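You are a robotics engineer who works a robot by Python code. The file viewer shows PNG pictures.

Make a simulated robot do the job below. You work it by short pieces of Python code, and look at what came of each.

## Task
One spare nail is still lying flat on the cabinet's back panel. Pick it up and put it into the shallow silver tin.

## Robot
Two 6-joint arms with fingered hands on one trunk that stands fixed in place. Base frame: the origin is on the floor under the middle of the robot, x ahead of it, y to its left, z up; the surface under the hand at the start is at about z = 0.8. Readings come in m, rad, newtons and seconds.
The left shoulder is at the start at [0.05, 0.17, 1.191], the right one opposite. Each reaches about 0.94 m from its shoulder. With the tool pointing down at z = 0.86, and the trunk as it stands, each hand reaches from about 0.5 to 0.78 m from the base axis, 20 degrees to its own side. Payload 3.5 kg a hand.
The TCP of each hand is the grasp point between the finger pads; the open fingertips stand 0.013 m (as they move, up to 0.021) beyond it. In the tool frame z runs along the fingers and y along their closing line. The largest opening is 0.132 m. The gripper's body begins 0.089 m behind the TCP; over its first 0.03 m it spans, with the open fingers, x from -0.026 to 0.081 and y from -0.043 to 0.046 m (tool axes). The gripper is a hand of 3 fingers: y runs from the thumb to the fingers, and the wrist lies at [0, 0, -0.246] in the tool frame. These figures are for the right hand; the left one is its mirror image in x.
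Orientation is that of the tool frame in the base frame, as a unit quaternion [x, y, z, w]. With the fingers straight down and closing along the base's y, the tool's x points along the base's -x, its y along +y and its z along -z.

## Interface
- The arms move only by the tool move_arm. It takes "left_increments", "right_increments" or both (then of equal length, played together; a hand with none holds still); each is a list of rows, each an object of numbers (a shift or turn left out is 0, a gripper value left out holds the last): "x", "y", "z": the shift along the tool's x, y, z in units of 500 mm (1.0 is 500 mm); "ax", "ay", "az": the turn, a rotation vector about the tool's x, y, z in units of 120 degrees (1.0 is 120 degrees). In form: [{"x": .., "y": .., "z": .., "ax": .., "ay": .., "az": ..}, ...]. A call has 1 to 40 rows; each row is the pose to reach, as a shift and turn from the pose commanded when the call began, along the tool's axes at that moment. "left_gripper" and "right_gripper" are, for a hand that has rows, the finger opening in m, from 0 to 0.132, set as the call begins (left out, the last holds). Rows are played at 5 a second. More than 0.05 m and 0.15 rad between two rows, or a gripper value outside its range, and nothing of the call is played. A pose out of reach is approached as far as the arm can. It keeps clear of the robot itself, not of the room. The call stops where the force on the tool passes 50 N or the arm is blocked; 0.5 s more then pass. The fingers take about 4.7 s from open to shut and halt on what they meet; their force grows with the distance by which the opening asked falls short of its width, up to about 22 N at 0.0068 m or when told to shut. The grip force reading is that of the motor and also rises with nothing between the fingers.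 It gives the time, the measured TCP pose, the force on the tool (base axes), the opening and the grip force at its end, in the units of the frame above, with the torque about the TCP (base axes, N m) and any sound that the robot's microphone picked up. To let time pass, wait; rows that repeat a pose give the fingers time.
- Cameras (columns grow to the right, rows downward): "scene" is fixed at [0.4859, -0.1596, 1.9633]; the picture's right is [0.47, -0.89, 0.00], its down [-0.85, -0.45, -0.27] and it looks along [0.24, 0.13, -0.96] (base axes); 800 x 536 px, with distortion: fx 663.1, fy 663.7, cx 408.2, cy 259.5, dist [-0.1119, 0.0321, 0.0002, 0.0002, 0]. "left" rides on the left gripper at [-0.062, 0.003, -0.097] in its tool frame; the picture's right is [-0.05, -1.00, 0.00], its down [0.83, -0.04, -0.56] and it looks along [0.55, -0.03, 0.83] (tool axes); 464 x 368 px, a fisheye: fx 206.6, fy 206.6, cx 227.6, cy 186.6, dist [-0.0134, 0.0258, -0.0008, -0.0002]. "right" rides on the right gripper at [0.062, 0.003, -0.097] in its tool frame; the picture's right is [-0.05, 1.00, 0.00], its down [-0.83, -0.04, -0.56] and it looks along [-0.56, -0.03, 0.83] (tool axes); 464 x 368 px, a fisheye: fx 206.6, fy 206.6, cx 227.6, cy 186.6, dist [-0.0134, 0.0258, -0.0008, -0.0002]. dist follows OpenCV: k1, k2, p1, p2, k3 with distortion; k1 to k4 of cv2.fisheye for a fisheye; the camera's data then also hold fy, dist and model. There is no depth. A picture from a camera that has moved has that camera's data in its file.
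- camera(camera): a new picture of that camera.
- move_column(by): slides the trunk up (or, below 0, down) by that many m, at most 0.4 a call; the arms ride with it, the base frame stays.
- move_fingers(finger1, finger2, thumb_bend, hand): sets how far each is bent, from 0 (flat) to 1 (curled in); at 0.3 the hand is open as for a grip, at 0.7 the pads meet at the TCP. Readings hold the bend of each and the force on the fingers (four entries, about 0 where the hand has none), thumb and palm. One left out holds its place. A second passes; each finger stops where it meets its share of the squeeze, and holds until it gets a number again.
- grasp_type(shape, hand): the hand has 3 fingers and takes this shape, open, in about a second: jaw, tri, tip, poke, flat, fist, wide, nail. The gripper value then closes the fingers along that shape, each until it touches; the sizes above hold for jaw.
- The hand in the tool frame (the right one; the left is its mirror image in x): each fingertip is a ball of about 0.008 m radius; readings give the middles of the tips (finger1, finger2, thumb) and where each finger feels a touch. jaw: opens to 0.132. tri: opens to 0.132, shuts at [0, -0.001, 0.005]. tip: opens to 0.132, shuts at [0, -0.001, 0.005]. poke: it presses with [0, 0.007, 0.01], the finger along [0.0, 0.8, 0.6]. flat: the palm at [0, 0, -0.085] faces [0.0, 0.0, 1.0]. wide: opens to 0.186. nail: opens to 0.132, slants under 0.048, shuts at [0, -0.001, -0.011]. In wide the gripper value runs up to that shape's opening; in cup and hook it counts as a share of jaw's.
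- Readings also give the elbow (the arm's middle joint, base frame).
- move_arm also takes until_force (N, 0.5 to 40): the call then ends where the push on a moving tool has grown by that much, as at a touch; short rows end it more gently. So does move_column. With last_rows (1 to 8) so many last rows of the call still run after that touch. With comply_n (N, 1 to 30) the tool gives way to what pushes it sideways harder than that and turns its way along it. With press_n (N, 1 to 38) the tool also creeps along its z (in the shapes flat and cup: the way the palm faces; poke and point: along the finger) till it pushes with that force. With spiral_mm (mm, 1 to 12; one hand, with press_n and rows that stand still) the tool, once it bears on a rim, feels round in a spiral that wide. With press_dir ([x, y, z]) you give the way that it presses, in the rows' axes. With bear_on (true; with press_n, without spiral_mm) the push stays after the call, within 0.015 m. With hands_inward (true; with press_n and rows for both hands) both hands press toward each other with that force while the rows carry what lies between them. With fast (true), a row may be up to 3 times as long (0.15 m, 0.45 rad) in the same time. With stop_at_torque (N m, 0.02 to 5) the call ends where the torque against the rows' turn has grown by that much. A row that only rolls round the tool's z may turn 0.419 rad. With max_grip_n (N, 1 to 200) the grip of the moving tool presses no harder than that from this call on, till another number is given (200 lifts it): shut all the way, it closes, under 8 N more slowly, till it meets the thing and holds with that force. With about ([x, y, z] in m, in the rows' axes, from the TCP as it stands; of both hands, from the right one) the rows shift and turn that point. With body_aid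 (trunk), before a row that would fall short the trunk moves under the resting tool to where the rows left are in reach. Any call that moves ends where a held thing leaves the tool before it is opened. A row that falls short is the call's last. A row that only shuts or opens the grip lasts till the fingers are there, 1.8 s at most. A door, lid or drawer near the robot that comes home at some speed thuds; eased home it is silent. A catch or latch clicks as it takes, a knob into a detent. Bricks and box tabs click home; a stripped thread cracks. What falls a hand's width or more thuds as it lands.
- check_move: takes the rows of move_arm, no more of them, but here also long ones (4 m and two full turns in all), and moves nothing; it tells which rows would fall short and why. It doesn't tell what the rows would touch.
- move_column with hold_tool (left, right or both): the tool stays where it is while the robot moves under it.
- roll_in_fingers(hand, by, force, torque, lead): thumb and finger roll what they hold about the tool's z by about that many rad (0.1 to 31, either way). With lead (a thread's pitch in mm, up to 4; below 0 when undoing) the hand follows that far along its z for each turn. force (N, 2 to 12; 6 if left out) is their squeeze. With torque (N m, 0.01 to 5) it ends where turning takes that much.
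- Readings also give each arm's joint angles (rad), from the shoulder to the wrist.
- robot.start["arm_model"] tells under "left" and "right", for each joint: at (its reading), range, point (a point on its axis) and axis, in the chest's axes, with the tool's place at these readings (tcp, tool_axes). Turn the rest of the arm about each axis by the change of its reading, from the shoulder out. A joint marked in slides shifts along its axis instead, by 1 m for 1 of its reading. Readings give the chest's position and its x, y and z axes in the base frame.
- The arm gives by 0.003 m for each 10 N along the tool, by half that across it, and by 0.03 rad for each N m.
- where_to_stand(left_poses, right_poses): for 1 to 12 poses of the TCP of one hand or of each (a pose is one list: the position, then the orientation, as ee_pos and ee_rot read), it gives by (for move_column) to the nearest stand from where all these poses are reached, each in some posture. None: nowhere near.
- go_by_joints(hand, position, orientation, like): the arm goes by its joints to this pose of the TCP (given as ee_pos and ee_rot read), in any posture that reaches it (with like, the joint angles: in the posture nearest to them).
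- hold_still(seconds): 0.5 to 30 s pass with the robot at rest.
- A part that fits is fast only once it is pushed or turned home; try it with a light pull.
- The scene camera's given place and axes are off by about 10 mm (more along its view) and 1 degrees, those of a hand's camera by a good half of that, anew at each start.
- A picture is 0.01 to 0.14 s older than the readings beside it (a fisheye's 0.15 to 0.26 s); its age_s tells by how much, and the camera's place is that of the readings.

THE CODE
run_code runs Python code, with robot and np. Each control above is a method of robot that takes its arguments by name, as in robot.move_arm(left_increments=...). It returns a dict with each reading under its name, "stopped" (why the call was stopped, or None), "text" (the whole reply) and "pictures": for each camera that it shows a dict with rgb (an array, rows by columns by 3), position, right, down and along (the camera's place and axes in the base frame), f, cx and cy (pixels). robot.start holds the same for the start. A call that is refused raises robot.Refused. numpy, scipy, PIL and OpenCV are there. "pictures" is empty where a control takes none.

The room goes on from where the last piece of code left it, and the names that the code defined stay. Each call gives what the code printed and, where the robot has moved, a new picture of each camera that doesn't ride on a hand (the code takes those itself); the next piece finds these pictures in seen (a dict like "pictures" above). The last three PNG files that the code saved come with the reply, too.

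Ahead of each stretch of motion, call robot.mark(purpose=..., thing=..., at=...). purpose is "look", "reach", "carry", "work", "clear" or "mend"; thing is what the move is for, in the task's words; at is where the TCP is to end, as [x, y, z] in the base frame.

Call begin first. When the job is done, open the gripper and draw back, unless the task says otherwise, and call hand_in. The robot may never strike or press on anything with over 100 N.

Request:
begin()

```text
The code runs in /workdir/runs/start0.
t: 0.0
left_ee_pos: [0.6833, 0.1698, 1.1173]
left_ee_rot: [0.0, 1.0, 0.001, 0.001]
left_ft_force: [-0.1, 0.2, 0.0]
left_ft_torque: [0.0, 0.0, 0.01]
left_opening: 0.1323
left_grip_force: 0.1
left_shape: jaw
left_bend: [0.3, 0.3, 0.3]
left_finger forces: [0.0, 0.1, 0.0, 0.1, 0.1, 0.0]
left_fingertips: [[-0.0123, 0.0736, 0.0042], [0.0117, 0.0743, 0.005], [0.0006, -0.0755, 0.0041]]
left_joint angles: [0.0, 1.84, 0.0, 0.236, -0.002, -1.838, 1.571]
left_elbow: [0.5875, 0.1715, 1.3397]
right_ee_pos: [0.6847, -0.1704, 1.0782]
right_ee_rot: [0.0, 1.0, 0.0, 0.0]
right_ft_force: [-0.4, -0.1, -1.4]
right_ft_torque: [0.01, 0.04, -0.01]
right_opening: 0.1318
right_grip_force: 0.1
right_shape: jaw
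right_bend: [0.3, 0.3, 0.3]
right_finger forces: [0.0, 0.0, 0.1, 0.0, 0.1, 0.1]
right_fingertips: [[0.0121, 0.0738, 0.0047], [-0.0128, 0.0735, 0.0042], [0.0001, -0.0754, 0.004]]
right_joint angles: [0.0, 1.782, 0.0, 0.227, 0.0, -1.782, -1.571]
right_elbow: [0.5832, -0.1675, 1.3077]
trunk travel left (down, up): [-0.676, 0.034]
chest position: [0.0014, 0.0006, 1.1903]
chest axes: [[1.0, 0.0, -0.0012], [0.0, 1.0, 0.0], [0.0012, 0.0, 1.0]]
at 0 s; pictures: scene
```

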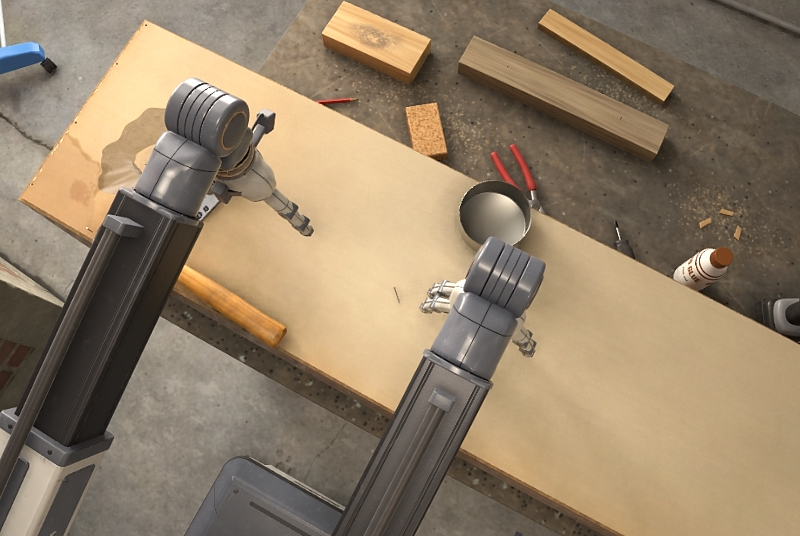

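```python
from PIL import Image
import cv2
print(robot.start.keys())
print(robot.start['text'])
print(robot.start['arm_model'])
P={}
for c in ['scene','left','right']:
    r=robot.camera(camera=c)
    p=r['pictures'][c]; P[c]=p
    print(c,{k:v for k,v in p.items() if k!='rgb'})
    im=Image.fromarray(p['rgb'])
    if c=='scene':
        im.crop((330,150,600,360)).resize((1080,840),Image.BICUBIC).save('s.png')
    else:
        im.resize((928,736),Image.BICUBIC).save(c+'.png')
```

```text
dict_keys(['stopped', 'text', 't', 'left_ee_pos', 'left_ee_rot', 'left_ft_force', 'left_ft_torque', 'left_opening', 'left_grip_force', 'left_shape', 'left_bend', 'left_finger forces', 'left_fingertips', 'left_joint angles', 'left_elbow', 'right_ee_pos', 'right_ee_rot', 'right_ft_force', 'right_ft_torque', 'right_opening', 'right_grip_force', 'right_shape', 'right_bend', 'right_finger forces', 'right_fingertips', 'right_joint angles', 'right_elbow', 'trunk travel left (down, up)', 'chest position', 'chest axes', 'pictures', 'arm_model'])
t: 0.0
left_ee_pos: [0.6833, 0.1698, 1.1173]
left_ee_rot: [0.0, 1.0, 0.001, 0.001]
left_ft_force: [-0.1, 0.2, 0.0]
left_ft_torque: [0.0, 0.0, 0.01]
left_opening: 0.1323
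left_grip_force: 0.1
left_shape: jaw
left_bend: [0.3, 0.3, 0.3]
left_finger forces: [0.0, 0.1, 0.0, 0.1, 0.1, 0.0]
left_fingertips: [[-0.0123, 0.0736, 0.0042], [0.0117, 0.0743, 0.005], [0.0006, -0.0755, 0.0041]]
left_joint angles: [0.0, 1.84, 0.0, 0.236, -0.002, -1.838, 1.571]
left_elbow: [0.5875, 0.1715, 1.3397]
right_ee_pos: [0.6847, -0.1704, 1.0782]
right_ee_rot: [0.0, 1.0, 0.0, 0.0]
right_ft_force: [-0.4, -0.1, -1.4]
right_ft_torque: [0.01, 0.04, -0.01]
right_opening: 0.1318
right_grip_force: 0.1
right_shape: jaw
right_bend: [0.3, 0.3, 0.3]
right_finger forces: [0.0, 0.0, 0.1, 0.0, 0.1, 0.1]
right_fingertips: [[0.0121, 0.0738, 0.0047], [-0.0128, 0.0735, 0.0042], [0.0001, -0.0754, 0.004]]
right_joint angles: [0.0, 1.782, 0.0, 0.227, 0.0, -1.782, -1.571]
right_elbow: [0.5832, -0.1675, 1.3077]
trunk travel left (down, up): [-0.676, 0.034]
chest position: [0.0014, 0.0006, 1.1903]
chest axes: [[1.0, 0.0, -0.0012], [0.0, 1.0, 0.0], [0.0012, 0.0, 1.0]]
{'left': {'at': [-0.00087, 1.84028, 0.0, 0.2351, -0.00209, -1.83731, 1.57115], 'range': [[-1.8675, 1.8675], [0.66323, 2.40855], [0.0, 0.0], [0.0, 0.27925], [-2.86234, 2.86234], [-2.00713, 2.00713], [-3.00197, 3.00197]], 'point': [[0.0487, 0.17, -0.1292], [0.0485, 0.17, 0.0008], [0.3376, 0.1698, 0.0811], [0.5835, 0.1696, 0.1493], [0.5835, 0.1696, 0.1493], [0.6798, 0.1695, 0.176], [0.6801, 0.1696, 0.111]], 'axis': [[-0.0012, 0.0, 1.0], [-0.0008, -1.0, 0.0], [0.0, 0.0, 0.0], [0.9636, -0.0008, 0.2675], [-0.9636, 0.0008, -0.2675], [-0.0002, -1.0, -0.0021], [-0.0042, -0.0021, 1.0]], 'slides': [False, False, False, True, False, False, False], 'tcp': [0.6809, 0.17, -0.0703], 'tool_axes': [[-1.0, -0.0001, -0.0042], [-0.0001, 1.0, 0.0021], [0.0042, 0.0021, -1.0]]}, 'right': {'at': [0.0, 1.78163, 0.0, 0.22637, 0.0, -1.78128, -1.5708], 'range':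 [[-1.8675, 1.8675], [0.66323, 2.40855], [0.0, 0.0], [0.0, 0.27925], [-2.86234, 2.86234], [-2.00713, 2.00713], [-3.00197, 3.00197]], 'point': [[0.0487, -0.17, -0.1292], [0.0485, -0.17, 0.0008], [0.3418, -0.17, 0.0639], [0.5827, -0.17, 0.1158], [0.5827, -0.17, 0.1158], [0.6805, -0.17, 0.1368], [0.6806, -0.17, 0.0718]], 'axis': [[0.0012, 0.0, -1.0], [0.0, -1.0, 0.0], [0.0, 0.0, 0.0], [0.9776, 0.0, 0.2104], [0.9776, 0.0, 0.2104], [0.0, -1.0, 0.0001], [0.0015, -0.0001, -1.0]], 'slides': [False, False, False, True, False, False, False], 'tcp': [0.6808, -0.17, -0.1095], 'tool_axes': [[-1.0, 0.0001, -0.0015], [0.0001, 1.0, -0.0001], [0.0015, -0.0001, -1.0]]}}
scene {'position': array([ 0.4859, -0.1596,  1.9633]), 'right': array([ 0.465 , -0.8853,  0.    ]), 'down': array([-0.8514, -0.4472, -0.2741]), 'along': array([ 0.2427,  0.1275, -0.9617]), 'f': 663.1, 'cx': 408.2, 'cy': 259.5, 'fy': 663.7, 'dist': array([-0.1119,  0.0321,  0.0002,  0.0002,  0.    ]), 'model': 'radial', 'age_s': 0.038}
left {'position': array([0.7451, 0.1722, 1.2151]), 'right': array([ 0.0518, -0.9986, -0.0012]), 'down': array([-0.8324, -0.0438,  0.5524]), 'along': array([-0.5517, -0.0276, -0.8336]), 'f': 206.6, 'cx': 227.6, 'cy': 186.6, 'fy': 206.6, 'dist': array([-0.0134,  0.0258, -0.0008, -0.0002]), 'model': 'fisheye', 'age_s': 0.203}
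right {'position': array([ 0.6222, -0.1653,  1.1752]), 'right': array([ 5.380e-02,  9.985e-01, -1.000e-04]), 'down': array([ 0.831 , -0.0447,  0.5544]), 'along': array([ 0.5537, -0.0299, -0.8322]), 'f': 206.6, 'cx': 227.6, 'cy': 186.6, 'fy': 206.6, 'dist': array([-0.0134,  0.0258, -0.0008, -0.0002]), 'model': 'fisheye', 'age_s': 0.184}
at 0 s; pictures: s.png, left.png, right.png
```

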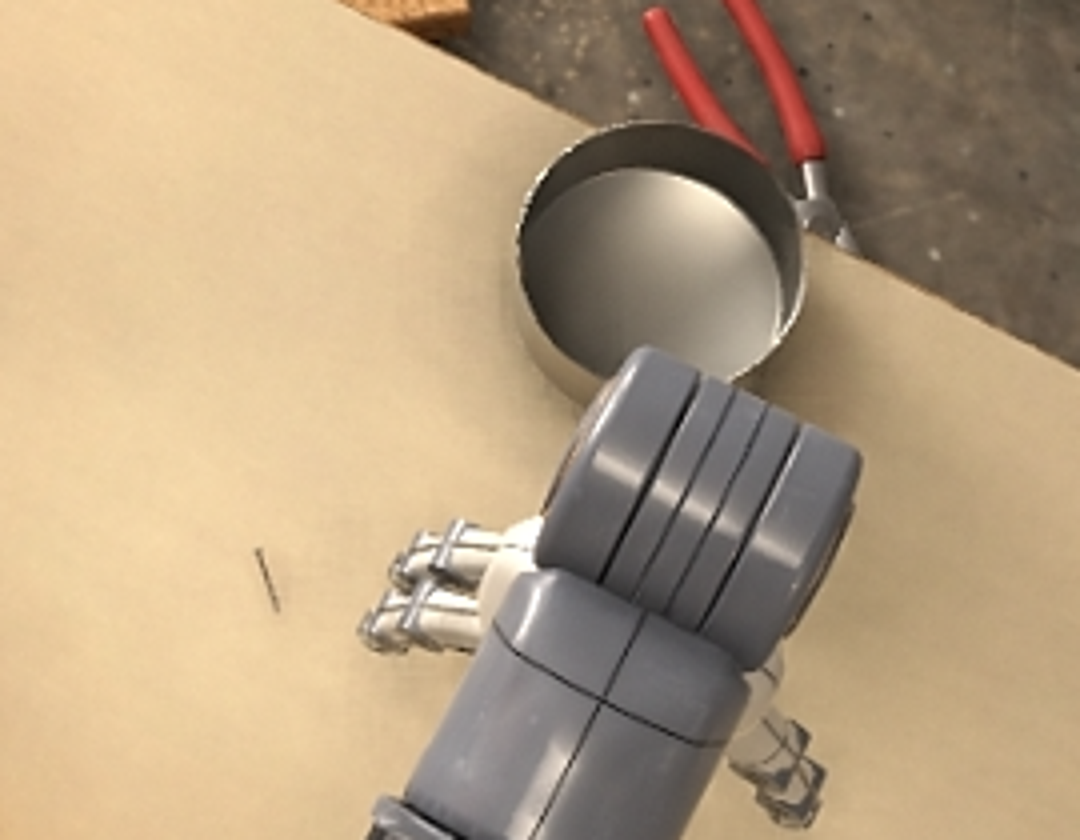

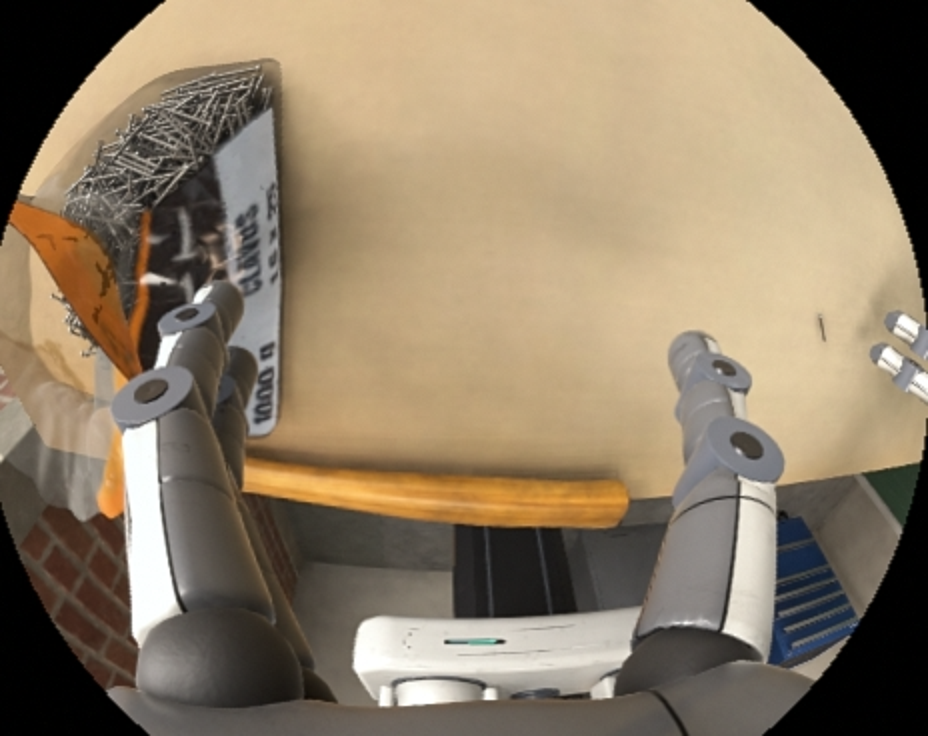

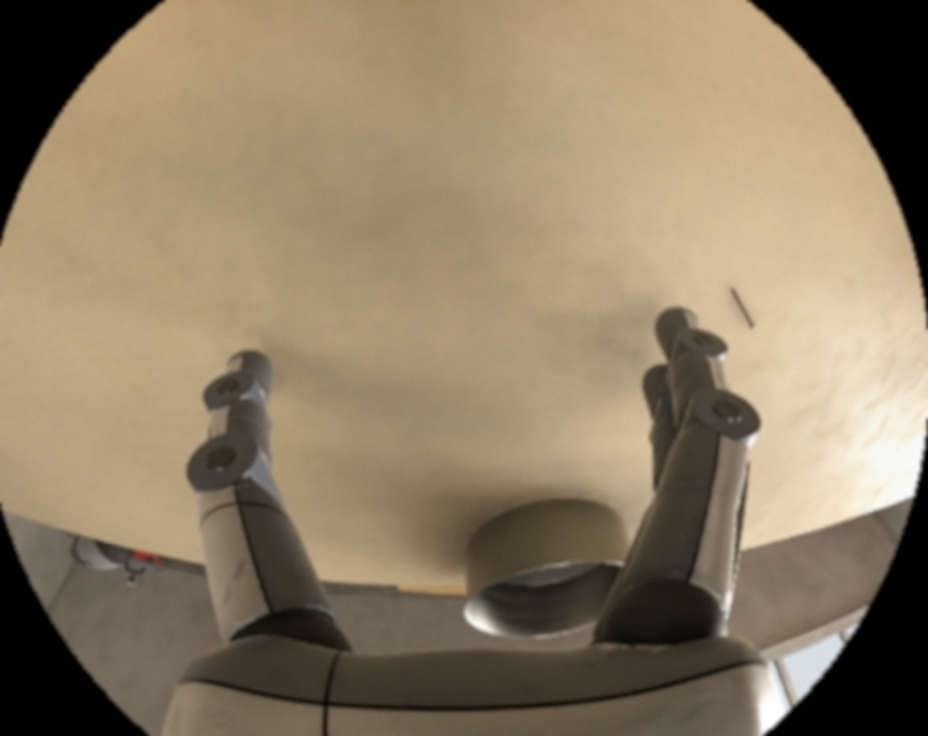

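```python
from scipy.spatial.transform import Rotation as R
def ray(p,u,v):
    K=np.array([[p['f'],0,p['cx']],[0,p['fy'],p['cy']],[0,0,1]])
    pt=np.array([[[u,v]]],float)
    if p['model']=='fisheye': x=cv2.fisheye.undistortPoints(pt,K,np.array(p['dist']))[0,0]
    else: x=cv2.undistortPoints(pt,K,np.array(p['dist']))[0,0]
    d=p['right']*x[0]+p['down']*x[1]+p['along']
    return np.array(p['position']),d/np.linalg.norm(d)
def proj(p,X):
    K=np.array([[p['f'],0,p['cx']],[0,p['fy'],p['cy']],[0,0,1]])
    X=np.atleast_2d(X)-p['position']
    c=np.stack([X@p['right'],X@p['down'],X@p['along']],1).reshape(-1,1,3)
    if p['model']=='fisheye': return cv2.fisheye.projectPoints(c,np.zeros(3),np.zeros(3),K,np.array(p['dist']))[0].reshape(-1,2)
    return cv2.projectPoints(c,np.zeros(3),np.zeros(3),K,np.array(p['dist']))[0].reshape(-1,2)
def tri(rs):
    A=np.zeros((3,3));b=np.zeros(3)
    for o,d in rs:
        M=np.eye(3)-np.outer(d,d);A+=M;b+=M@o
    X=np.linalg.solve(A,b)
    return X,[round(float(np.linalg.norm(np.cross(X-o,d))),4) for o,d in rs]
def onz(r,z):
    o,d=r; return o+d*(z-o[2])/d[2]
np.set_printoptions(precision=4,suppress=True)
def crop(p,c,h,s,name):
    u,v=int(c[0]),int(c[1])
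    Image.fromarray(p['rgb']).crop((u-h,v-h,u+h,v+h)).resize((2*h*s,2*h*s),Image.BICUBIC).save(name)
    return (u-h,v-h)
S=lambda x,y:(330+(x+.5)/4-.5,150+(y+.5)/4-.5)
H=lambda x,y:((x+.5)/2-.5,(y+.5)/2-.5)
head=[ray(P['scene'],*S(259,549)),ray(P['right'],*H(752,326)),ray(P['left'],*H(820,315))]
tip=[ray(P['scene'],*S(279,611)),ray(P['right'],*H(733,288)),ray(P['left'],*H(824,341))]
for e in (head,tip):
    print(tri(e),tri(e[:2]),tri(e[1:]),tri(e[::2]))
    for z in (1.0,1.02,1.04): print(z,[onz(r,z) for r in e])
Image.fromarray(P['scene']['rgb']).resize((1600,1072),Image.BICUBIC).save('s.png')
```

```text
(array([ 0.6832, -0.0439,  1.0476]), [0.0117, 0.007, 0.0048]) (array([ 0.6811, -0.0428,  1.0468]), [0.0094, 0.0094]) (array([ 0.6885, -0.0463,  1.0483]), [0.0011, 0.0011]) (array([ 0.68  , -0.0423,  1.0475]), [0.0082, 0.0082])
1.0 [array([ 0.6818, -0.0334,  1.    ]), array([ 0.7152, -0.0013,  1.    ]), array([ 0.6708, -0.1089,  1.    ])]
1.02 [array([ 0.6777, -0.036 ,  1.02  ]), array([ 0.7046, -0.0201,  1.02  ]), array([ 0.6777, -0.0828,  1.02  ])]
1.04 [array([ 0.6737, -0.0386,  1.04  ]), array([ 0.694 , -0.0388,  1.04  ]), array([ 0.6846, -0.0566,  1.04  ])]
(array([ 0.6667, -0.06  ,  1.0471]), [0.0115, 0.0069, 0.0046]) (array([ 0.6648, -0.0588,  1.0461]), [0.0092, 0.0092]) (array([ 0.6721, -0.0617,  1.0481]), [0.0011, 0.0011]) (array([ 0.6634, -0.0592,  1.0463]), [0.008, 0.008])
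1.0 [array([ 0.6644, -0.051 ,  1.    ]), array([ 0.6925, -0.0229,  1.    ]), array([ 0.6497, -0.1285,  1.    ])]
1.02 [array([ 0.6607, -0.0533,  1.02  ]), array([ 0.6844, -0.0391,  1.02  ]), array([ 0.6586, -0.1005,  1.02  ])]
1.04 [array([ 0.657 , -0.0555,  1.04  ]), array([ 0.6764, -0.0554,  1.04  ]), array([ 0.6675, -0.0725,  1.04  ])]
at 0 s; pictures: s.png
```

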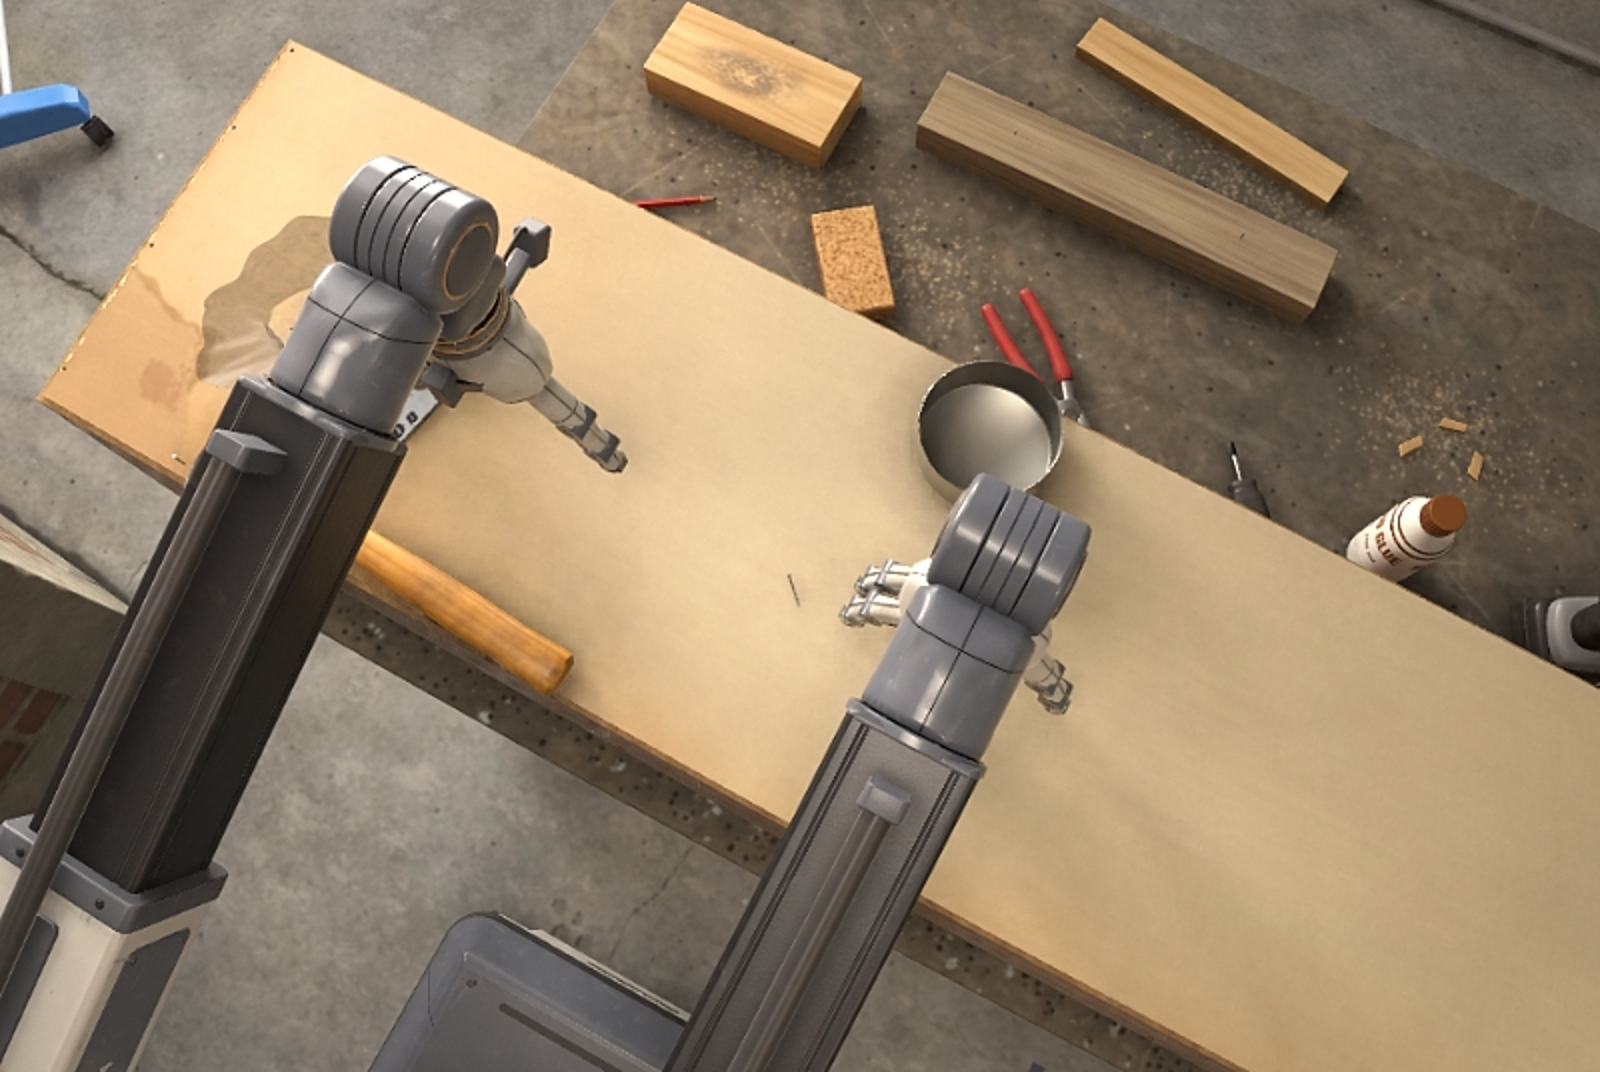

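```python
st=robot.start
def pose(r,h='right'): return np.array(r[h+'_ee_pos']),R.from_quat(r[h+'_ee_rot'])
from PIL import ImageDraw
def overlay(p,pts,s,name,box=None):
    im=Image.fromarray(p['rgb'])
    if box is None: box=(0,0)+im.size
    im=im.crop(box); im=im.resize((im.size[0]*s,im.size[1]*s),Image.BICUBIC)
    d=ImageDraw.Draw(im)
    if len(pts):
      for u,v in proj(p,np.array(pts)):
        x=(u-box[0]+.5)*s;y=(v-box[1]+.5)*s
        d.ellipse((x-2,y-2,x+2,y+2),fill=(255,0,0))
    im.save(name)
tips=[]
for h in ('left','right'):
    p_,r_=pose(st,h); tips+=list(p_+r_.apply(st[h+'_fingertips']))
overlay(P['scene'],tips,4,'s.png',(280,160,560,380))
overlay(P['right'],tips,4,'right.png',(80,120,400,340))
overlay(P['scene'],[],6,'left.png',(0,130,150,280))
for z in (1.047,1.07,1.08,1.09,1.1):
    pts=np.array([onz(ray(P['scene'],*S(*q)),z) for q in [(517,245),(540,178),(600,130),(660,121),(740,143),(790,198),(805,260),(780,340),(735,378),(560,350),(528,305)]])
    A=np.c_[2*pts[:,:2],np.ones(len(pts))]; s=np.linalg.lstsq(A,(pts[:,:2]**2).sum(1),rcond=None)[0]
    print(z,s[:2],np.sqrt(s[2]+s[0]**2+s[1]**2))
```

```text
1.047 [ 0.8391 -0.1183] 0.053374237443945455
1.07 [ 0.8302 -0.1193] 0.05203449340682747
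1.08 [ 0.8263 -0.1198] 0.05145199599938676
1.09 [ 0.8225 -0.1202] 0.0508694985919466
1.1 [ 0.8186 -0.1207] 0.05028700118450956
at 0 s; pictures: s.png, right.png, left.png
```

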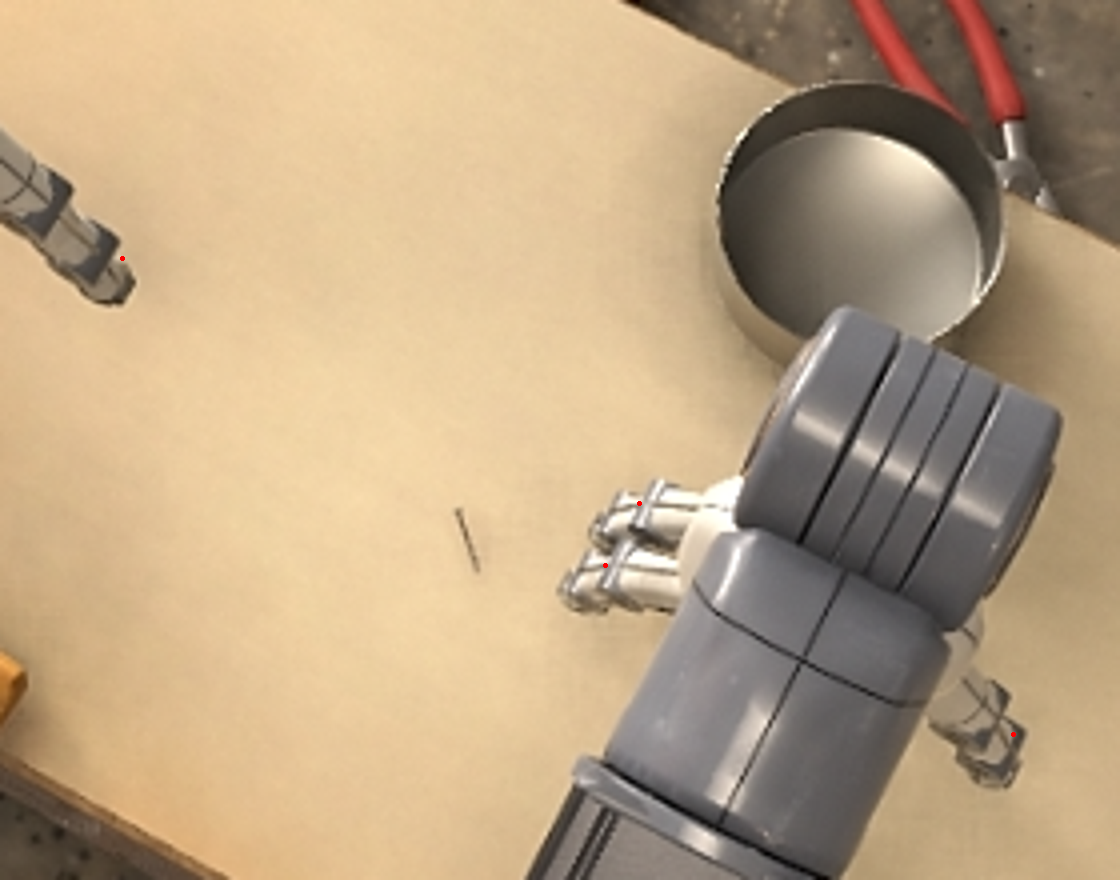

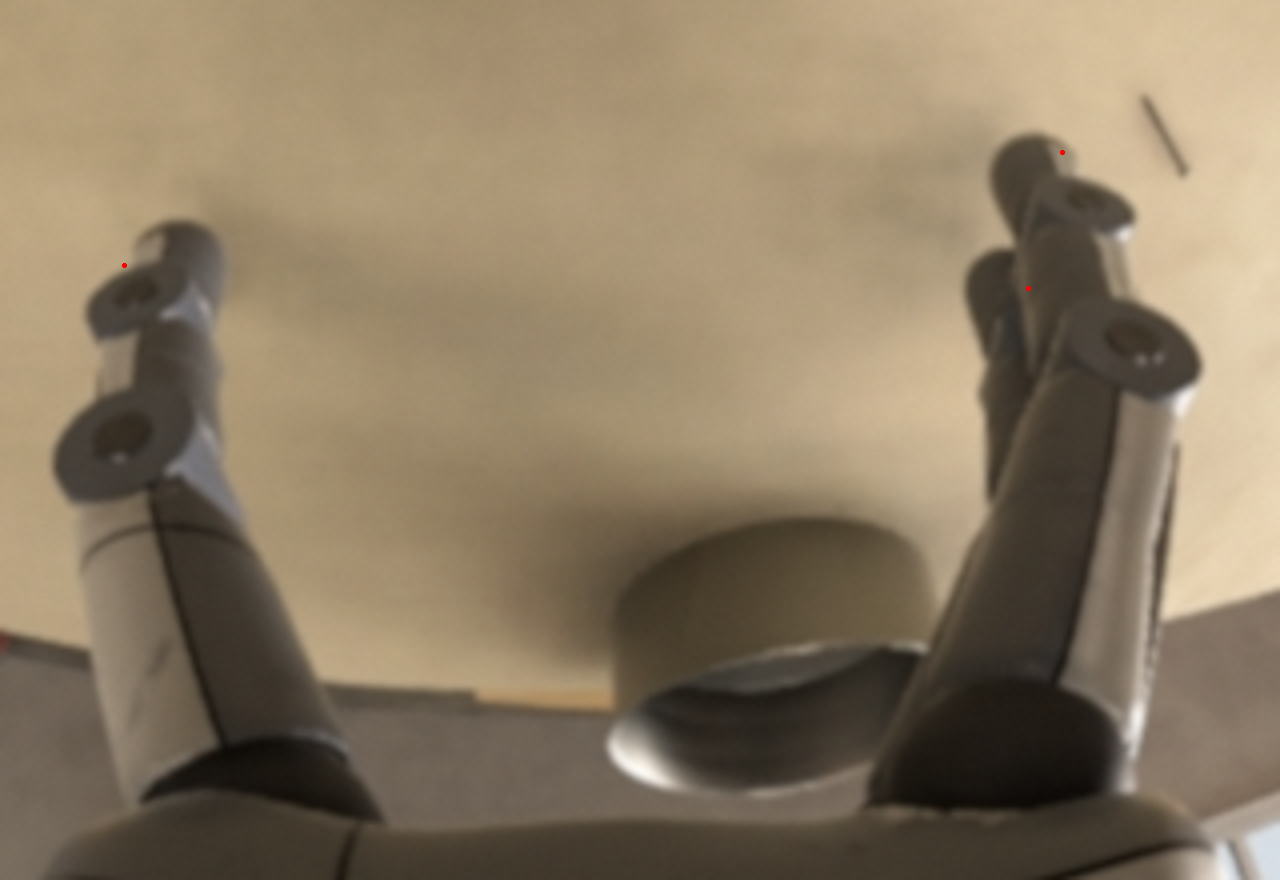

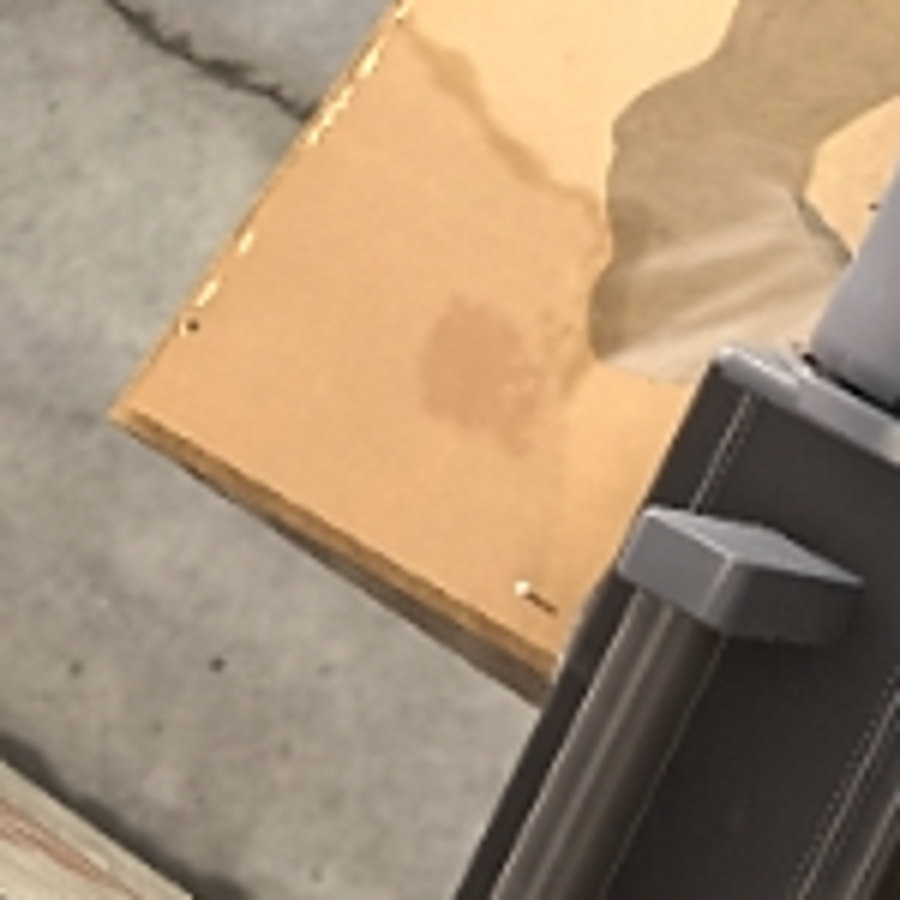

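```python
from scipy.optimize import least_squares
def adj(p,x):
    B=np.stack([p['right'],p['down'],p['along']],1)
    q=dict(p); q['position']=p['position']+B@x[:3]
    B2=B@R.from_rotvec(x[3:6]).as_matrix()
    q['right'],q['down'],q['along']=B2.T
    return q
def C(box,s): return lambda x,y:np.array([box[0]+x/s-.5,box[1]+y/s-.5])
cs=C((280,160),4); cr=C((80,120),4); cl=C((0,0),2)
tips0=np.array(tips)
obs=[('scene',P['scene'],tips0[2],cs(113,286),1),('scene',P['scene'],tips0[3],cs(580,594),1),('scene',P['scene'],tips0[4],cs(612,532),1),('scene',P['scene'],tips0[5],cs(992,766),1),
('right',P['right'],tips0[3],cr(1033,176),1.5),('right',P['right'],tips0[4],cr(1003,290),1.5),('right',P['right'],tips0[5],cr(180,264),1.5),
('left',P['left'],tips0[0],cl(219,304),2),('left',P['left'],tips0[1],cl(234,368),2),('left',P['left'],tips0[2],cl(692,355),2),
('scene',P['scene'],'h',cs(459,509),.5),('scene',P['scene'],'t',cs(479,572),.5),
('right',P['right'],'h',cr(1186,173),.5),('right',P['right'],'t',cr(1144,95),.5),
('left',P['left'],'h',cl(820.5,315),.7),('left',P['left'],'t',cl(824.5,342),.7)]
idx={'scene':0,'left':6,'right':12}
def fit(obs):
    def res(x):
        o=[]
        for c,p,X,uv,s in obs:
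            if isinstance(X,str): X=np.r_[x[18:20],x[22]] if X=='h' else x[20:23]
            o+=list((proj(adj(p,x[idx[c]:idx[c]+6]),X)[0]-uv)/s)
        o+=list(x[:6]/[.008,.008,.015,.015,.015,.015])
        for k in (6,12): o+=list(x[k:k+6]/[.005,.005,.009,.009,.009,.009])
        return np.array(o)
    s=least_squares(res,np.r_[np.zeros(18),.688,-.046,.672,-.061,1.047],x_scale=.01)
    sd=np.sqrt(np.diag(np.linalg.inv(s.jac.T@s.jac)))
    return s.x,sd,s.fun
x,sd,f=fit(obs); print(x[:18].reshape(3,6),x[18:],sd[18:],f.round(1))
def rows_to(p0,r0,poses):
    out=[]
    for p,r in poses:
        d=r0.inv().apply(np.array(p)-p0)/0.5; a=(r0.inv()*r).as_rotvec()/np.radians(120)
        out.append(dict(x=float(d[0]),y=float(d[1]),z=float(d[2]),ax=float(a[0]),ay=float(a[1]),az=float(a[2])))
    return out
DOWN=R.from_quat([0,1,0,0])
yaw=np.arctan2(x[19]-x[21],x[18]-x[20]); mid=(x[18:20]+x[20:22])/2
print(np.degrees(yaw),mid,np.linalg.norm(x[18:20]-x[20:22]))
Rg=R.from_euler('z',yaw)*DOWN
p0,r0=pose(st)
Rt=R.from_euler('y',-26,degrees=True)*DOWN
print(Rt.apply([0,0,1]))
print(robot.check_move(right_increments=rows_to(p0,r0,[([*mid,1.09],Rg),([*mid,1.045],Rg),([*mid,1.12],Rg),([.837,-.124,1.12],Rt),([.837,-.124,1.065],Rt)]))['text'])
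```

```text
[[ 0.0021 -0.0013 -0.0085  0.0097  0.005  -0.0084]
 [-0.0024  0.0036  0.0012 -0.0014  0.0014  0.0039]
 [-0.0026 -0.0006 -0.0146  0.0012 -0.0006 -0.0068]] [ 0.684  -0.0412  0.6666 -0.0586  1.0514] [0.0008 0.0009 0.0008 0.0009 0.0015] [-1.4 -0.1  0.9  0.1  1.4  0.2 -1.3 -0.2 -0.2 -0.7 -0.2  0.7 -0.1  0.5
  0.  -0.4  0.1 -0.1 -0.4  0.9  0.2 -0.4  0.   0.4 -0.2 -0.5  0.4  0.3
 -0.4 -0.4  0.6  0.3  0.3 -0.2 -0.6  0.6  0.3 -0.6 -0.5  0.7  0.1 -0.2
  0.2  0.4 -0.5 -0.1 -1.6  0.1 -0.1 -0.8]
44.90640230305418 [ 0.6753 -0.0499] 0.024643458107984465
[ 0.4384  0.     -0.8988]
every row is in reach
right fingertips at the last pose, as now bent (base frame): [[0.826, -0.05, 1.057], [0.848, -0.05, 1.068], [0.836, -0.199, 1.063]]
at 0 s; pictures: scene
```

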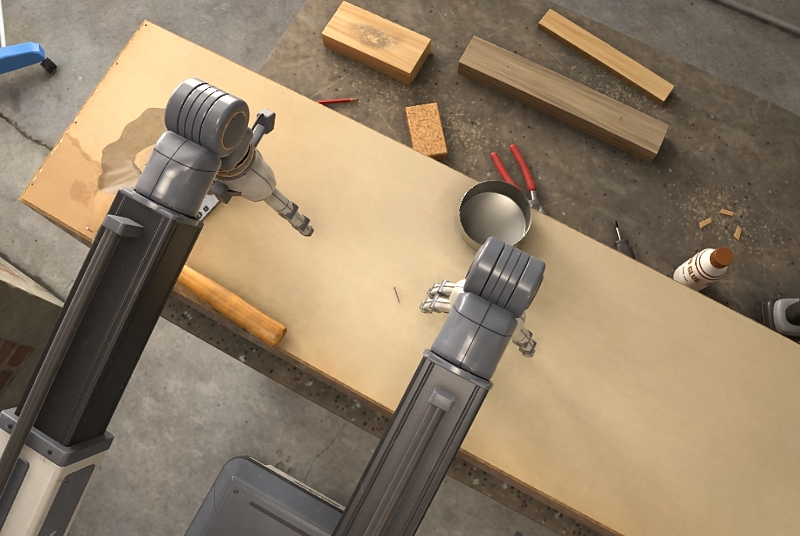

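```python
def ease(t): return t*t*(3-2*t)
def slerp(a,b,t): return a*R.from_rotvec((a.inv()*b).as_rotvec()*t)
def show(r):
    print('stopped',r['stopped'])
    print('\n'.join(l for l in r['text'].split('\n') if not l.startswith('left_') and not l.startswith('chest')))
hov=np.array([*mid,1.082])
robot.mark(purpose='reach',thing='spare nail',at=[float(mid[0]),float(mid[1]),1.055])
r=robot.grasp_type(shape='nail',hand='right'); show(r)
N=18
poses=[]
for i in range(1,N+1):
    t=i/N;s=ease(t)
    poses.append((p0+(hov-p0)*s+np.array([0,0,0.012*np.sin(np.pi*t)]),slerp(r0,Rg,s)))
r=robot.move_arm(right_increments=rows_to(p0,r0,poses),right_gripper=0.014); show(r)
r1=robot.camera(camera='right'); p1=r1['pictures']['right']; show(r1)
pp,rr=pose(r1); t1=pp+rr.apply(r1['right_fingertips'])
overlay(adj(p1,x[12:18]),list(t1)+[np.r_[x[18:20],x[22]],x[20:23]],5,'right.png',(130,90,330,270))
```

```text
stopped None
t: 0.9
right_ee_pos: [0.6847, -0.1707, 1.0783]
right_ee_rot: [0.0, 1.0, 0.0, 0.0]
right_ft_force: [-0.2, -0.3, -0.6]
right_ft_torque: [0.01, 0.0, 0.02]
right_opening: 0.1318
right_grip_force: 0.1
right_shape: nail
right_bend: [0.3, 0.3, 0.3]
right_finger forces: [0.1, 0.0, 0.0, 0.0, 0.0, 0.0]
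right_fingertips: [[0.0121, 0.0738, 0.0047], [-0.0128, 0.0735, 0.0042], [0.0001, -0.0754, 0.004]]
right_joint angles: [0.0, 1.782, 0.0, 0.227, 0.0, -1.782, -1.571]
right_elbow: [0.5847, -0.17, 1.3051]
trunk travel left (down, up): [-0.676, 0.034]
stopped None
t: 5.6
right_ee_pos: [0.6737, -0.0486, 1.0851]
right_ee_rot: [-0.38, 0.925, -0.002, -0.002]
right_ft_force: [-0.2, -1.0, -0.3]
right_ft_torque: [-0.03, 0.01, -0.01]
right_opening: 0.0141
right_grip_force: 0.0
right_shape: nail
right_bend: [0.71, 0.71, 0.56]
right_finger forces: [0.1, 0.1, 0.0, 0.0, 0.0, 0.1]
right_fingertips: [[0.0127, 0.0155, -0.0113], [-0.0122, 0.0149, -0.0111], [0.0001, -0.0162, -0.0122]]
right_joint angles: [-0.194, 1.789, 0.0, 0.229, -0.003, -1.791, -2.159]
right_elbow: [0.5777, -0.0676, 1.3095]
right joints allow a turn about the tool's z of: [5.061, -0.698]
trunk travel left (down, up): [-0.676, 0.034]
stopped None
taken
Traceback (most recent call last):
  File "code5", line 17, in <module>
    pp,rr=pose(r1); t1=pp+rr.apply(r1['right_fingertips'])
          ~~~~^^^^
  File "code3", line 3, in pose
    def pose(r,h='right'): return np.array(r[h+'_ee_pos']),R.from_quat(r[h+'_ee_rot'])
                                           ~^^^^^^^^^^^^^
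KeyError: 'right_ee_pos'
at 6 s; pictures: scene
```

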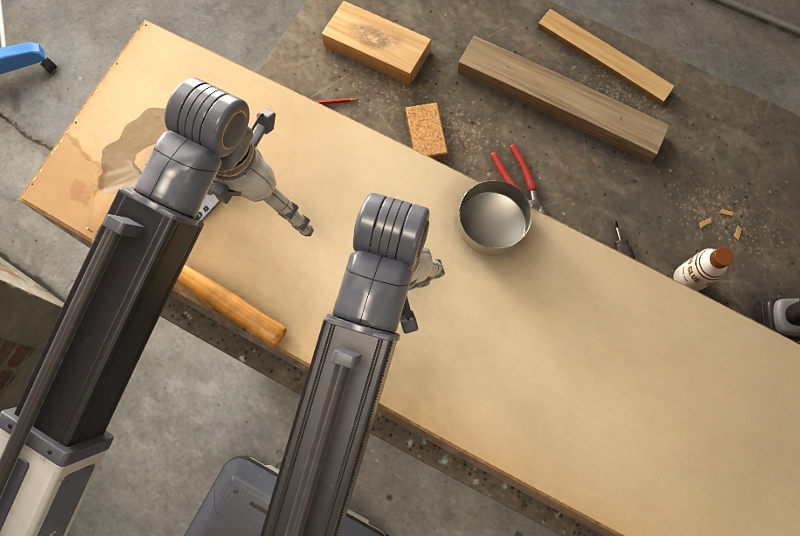

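```python
r_h=r
p1=robot.camera(camera='right')['pictures']['right']
pl1=robot.camera(camera='left')['pictures']['left']
ps1=seen['scene']
print({k:v for k,v in p1.items() if k!='rgb'})
pp,rr=pose(r_h); t1=pp+rr.apply(r_h['right_fingertips'])
print(pp+rr.apply([0.062,0.003,-0.097]))
pts=list(t1)+[np.r_[x[18:20],x[22]],x[20:23]]
overlay(adj(p1,x[12:18]),pts,6,'right.png',(140,110,320,270))
overlay(adj(pl1,x[6:12]),pts,8,'left.png',(364,120,464,240))
overlay(adj(ps1,x[:6]),[],8,'s.png',(440,165,560,275))
```

```text
{'position': array([ 0.6262, -0.0901,  1.1816]), 'right': array([-0.6663,  0.7457, -0.0011]), 'down': array([0.622 , 0.5566, 0.5508]), 'along': array([ 0.4112,  0.3663, -0.8347]), 'f': 206.6, 'cx': 227.6, 'cy': 186.6, 'fy': 206.6, 'dist': array([-0.0134,  0.0258, -0.0008, -0.0002]), 'model': 'fisheye', 'age_s': 0.176}
[ 0.6277 -0.0895  1.1824]
at 6 s; pictures: right.png, left.png, s.png
```

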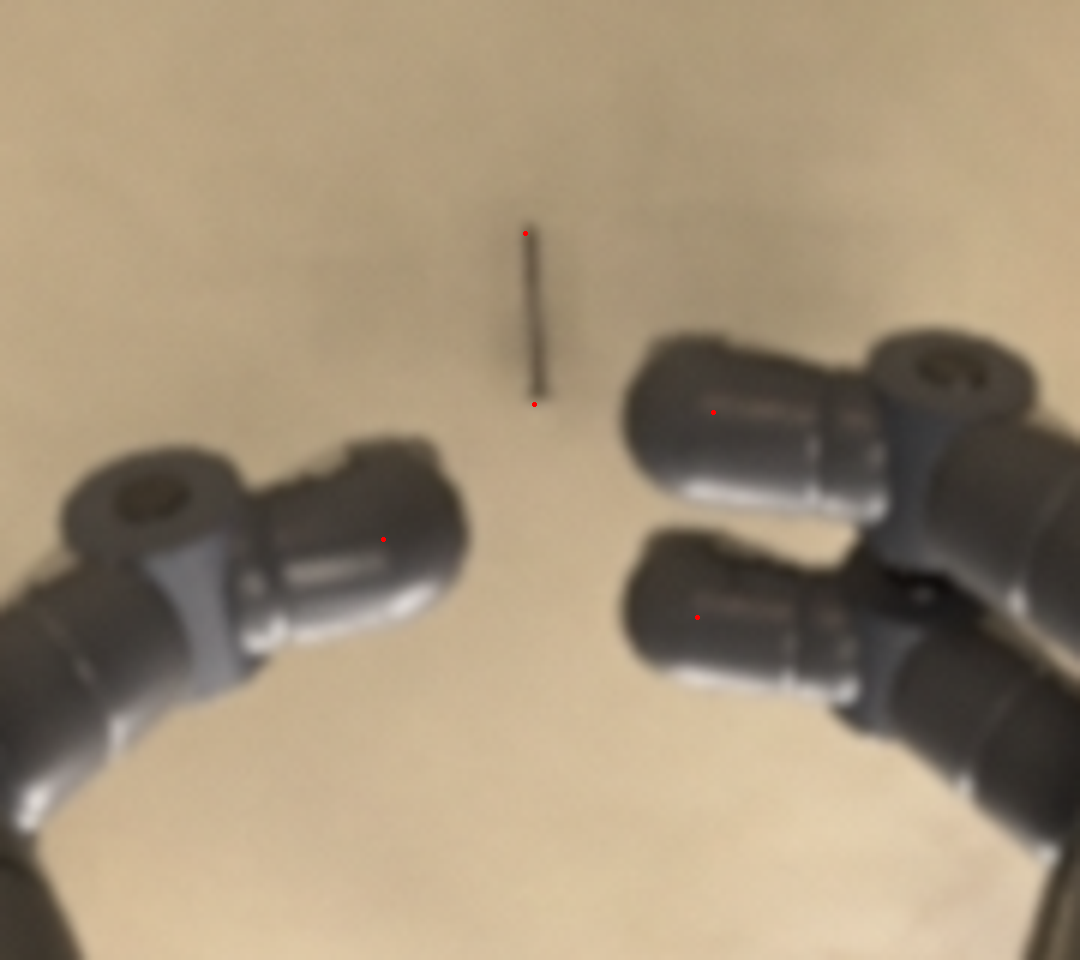

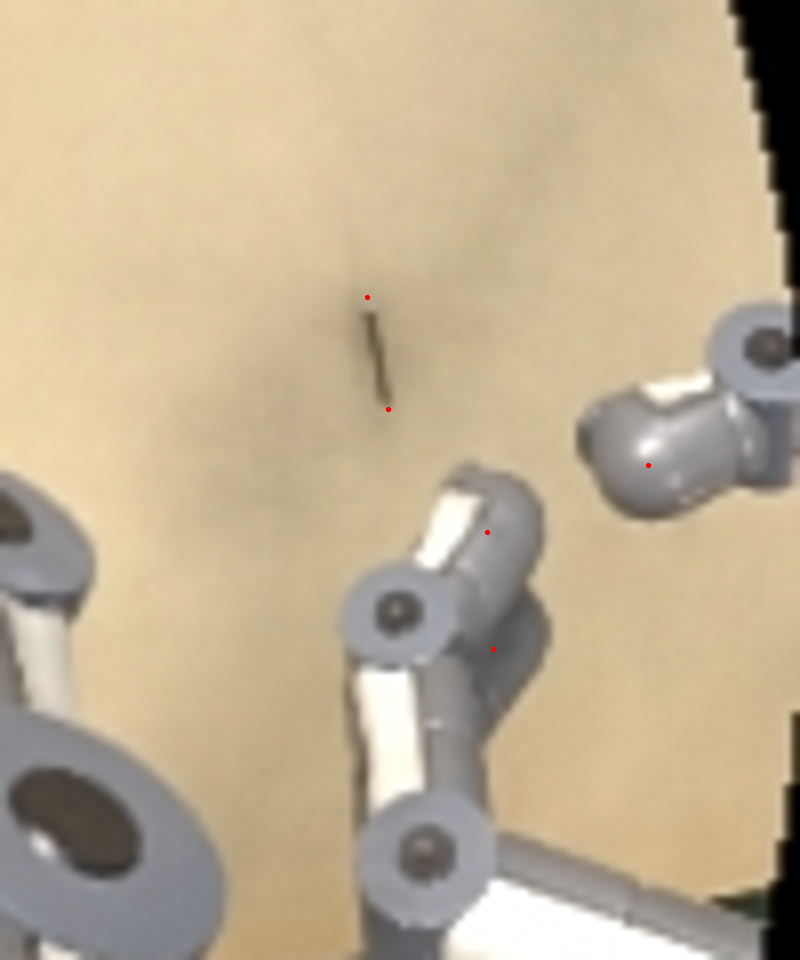

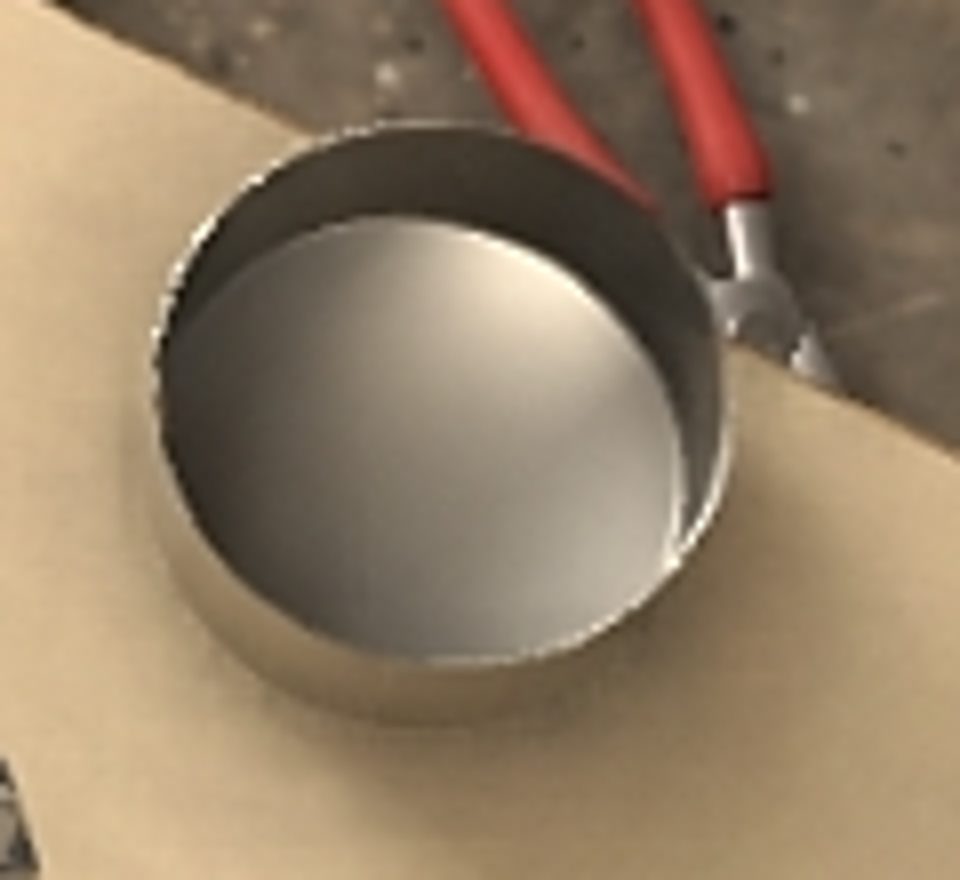

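```python
c1=C((140,110),6); c2=C((364,120),8); c3=C((440,165),8)
# mount (tool frame) from the camera axes; one consistent TCP pose per picture
def campose(p,pp,rr):
    q=dict(p); q['position']=pp+rr.apply([0.062,0.003,-0.097]); return q
obs2=[(c,(campose(p,p0,r0) if c=='right' else p),X,uv,s*(2 if c=='right' and isinstance(X,str) else 1)) for c,p,X,uv,s in obs]
q1=campose(p1,pp,rr)
obs2+=[('right',q1,t1[0],c1(710,420),1),('right',q1,t1[1],c1(698,610),1),('right',q1,t1[2],c1(385,535),1),
('right',q1,'h',c1(541,398),.5),('right',q1,'t',c1(530,226),.5),
('left',pl1,t1[0],c2(487,525),1),('left',pl1,t1[2],c2(650,457),1),('left',pl1,'h',c2(370,312),.7),('left',pl1,'t',c2(388,407),.7)]
x2,sd,f=fit(obs2); print(x2[:18].reshape(3,6),x2[18:],sd[18:],f.round(1))
Hh=np.r_[x2[18:20],x2[22]];Tt=x2[20:23]
print('tool frame',rr.inv().apply(Hh-pp),rr.inv().apply(Tt-pp),(Hh+Tt)/2, np.degrees(np.arctan2(*(Hh-Tt)[1::-1])))
sc=adj(ps1,x2[:6])
def circ(pix,z):
    pts=np.array([onz(ray(sc,*c3(*q)),z) for q in pix])
    A=np.c_[2*pts[:,:2],np.ones(len(pts))]; s=np.linalg.lstsq(A,(pts[:,:2]**2).sum(1),rcond=None)[0]
    return s[:2],np.sqrt(s[2]+s[0]**2+s[1]**2)
rim=[(155,370),(178,272),(255,178),(350,130),(450,122),(560,152),(660,222),(722,340),(728,440),(680,560),(590,632),(470,662),(330,640),(220,560),(170,470)]
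for z in (1.075,1.08,1.085,1.09,1.095): print(z,circ(rim,z))
print('floor',circ([(180,335),(260,255),(390,215),(500,238),(600,305),(665,400),(682,500)],1.052))
print('base',circ([(175,570),(240,660),(330,710),(420,724),(500,712)],1.05))
```

```text
[[ 0.0038 -0.0051 -0.0087  0.0039  0.0027 -0.0116]
 [-0.0043  0.0044  0.0005 -0.0065  0.0097  0.0229]
 [-0.0037 -0.0021 -0.0172  0.0005  0.0139 -0.0023]] [ 0.6802 -0.0427  0.6633 -0.0599  1.0564] [0.0005 0.0005 0.0005 0.0005 0.0008] [-0.9 -1.5  1.1 -1.   1.7 -0.9 -1.3 -1.  -0.8  0.2 -0.7  1.1  1.2  1.6
  0.4 -0.5  0.6 -0.2 -0.5 -1.3 -0.1  1.  -0.1  1.2  0.8 -0.6  1.3  0.3
  0.  -0.   1.1 -0.4 -0.3 -1.7 -0.9  0.1  0.1  0.2 -0.1 -0.2  0.1  0.1
 -0.4 10.2 -2.  -4.5 -0.1 -2.2  0.6 -0.2  0.5 -0.6 -0.6  0.3  0.2 -0.8
 -0.9  0.9  0.1 -0.7  1.1  2.5 -0.7 -0.4 -1.9  0.1  1.5 -0.3]
tool frame [-0.0089 -0.0003  0.0286] [ 0.0151 -0.0007  0.0287] [ 0.6718 -0.0513  1.0564] 45.650530158518436
1.075 (array([ 0.8419, -0.1201]), np.float64(0.052226803789156825))
1.08 (array([ 0.8399, -0.1203]), np.float64(0.05193602212992406))
1.085 (array([ 0.838 , -0.1205]), np.float64(0.05164524047068792))
1.09 (array([ 0.836 , -0.1208]), np.float64(0.0513544588114517))
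1.095 (array([ 0.8341, -0.121 ]), np.float64(0.05106367715222321))
floor (array([ 0.8335, -0.1209]), np.float64(0.05000740836638895))
base (array([ 0.8322, -0.1212]), np.float64(0.04676704218210187))
at 6 s; pictures: none, as the robot has not moved
```

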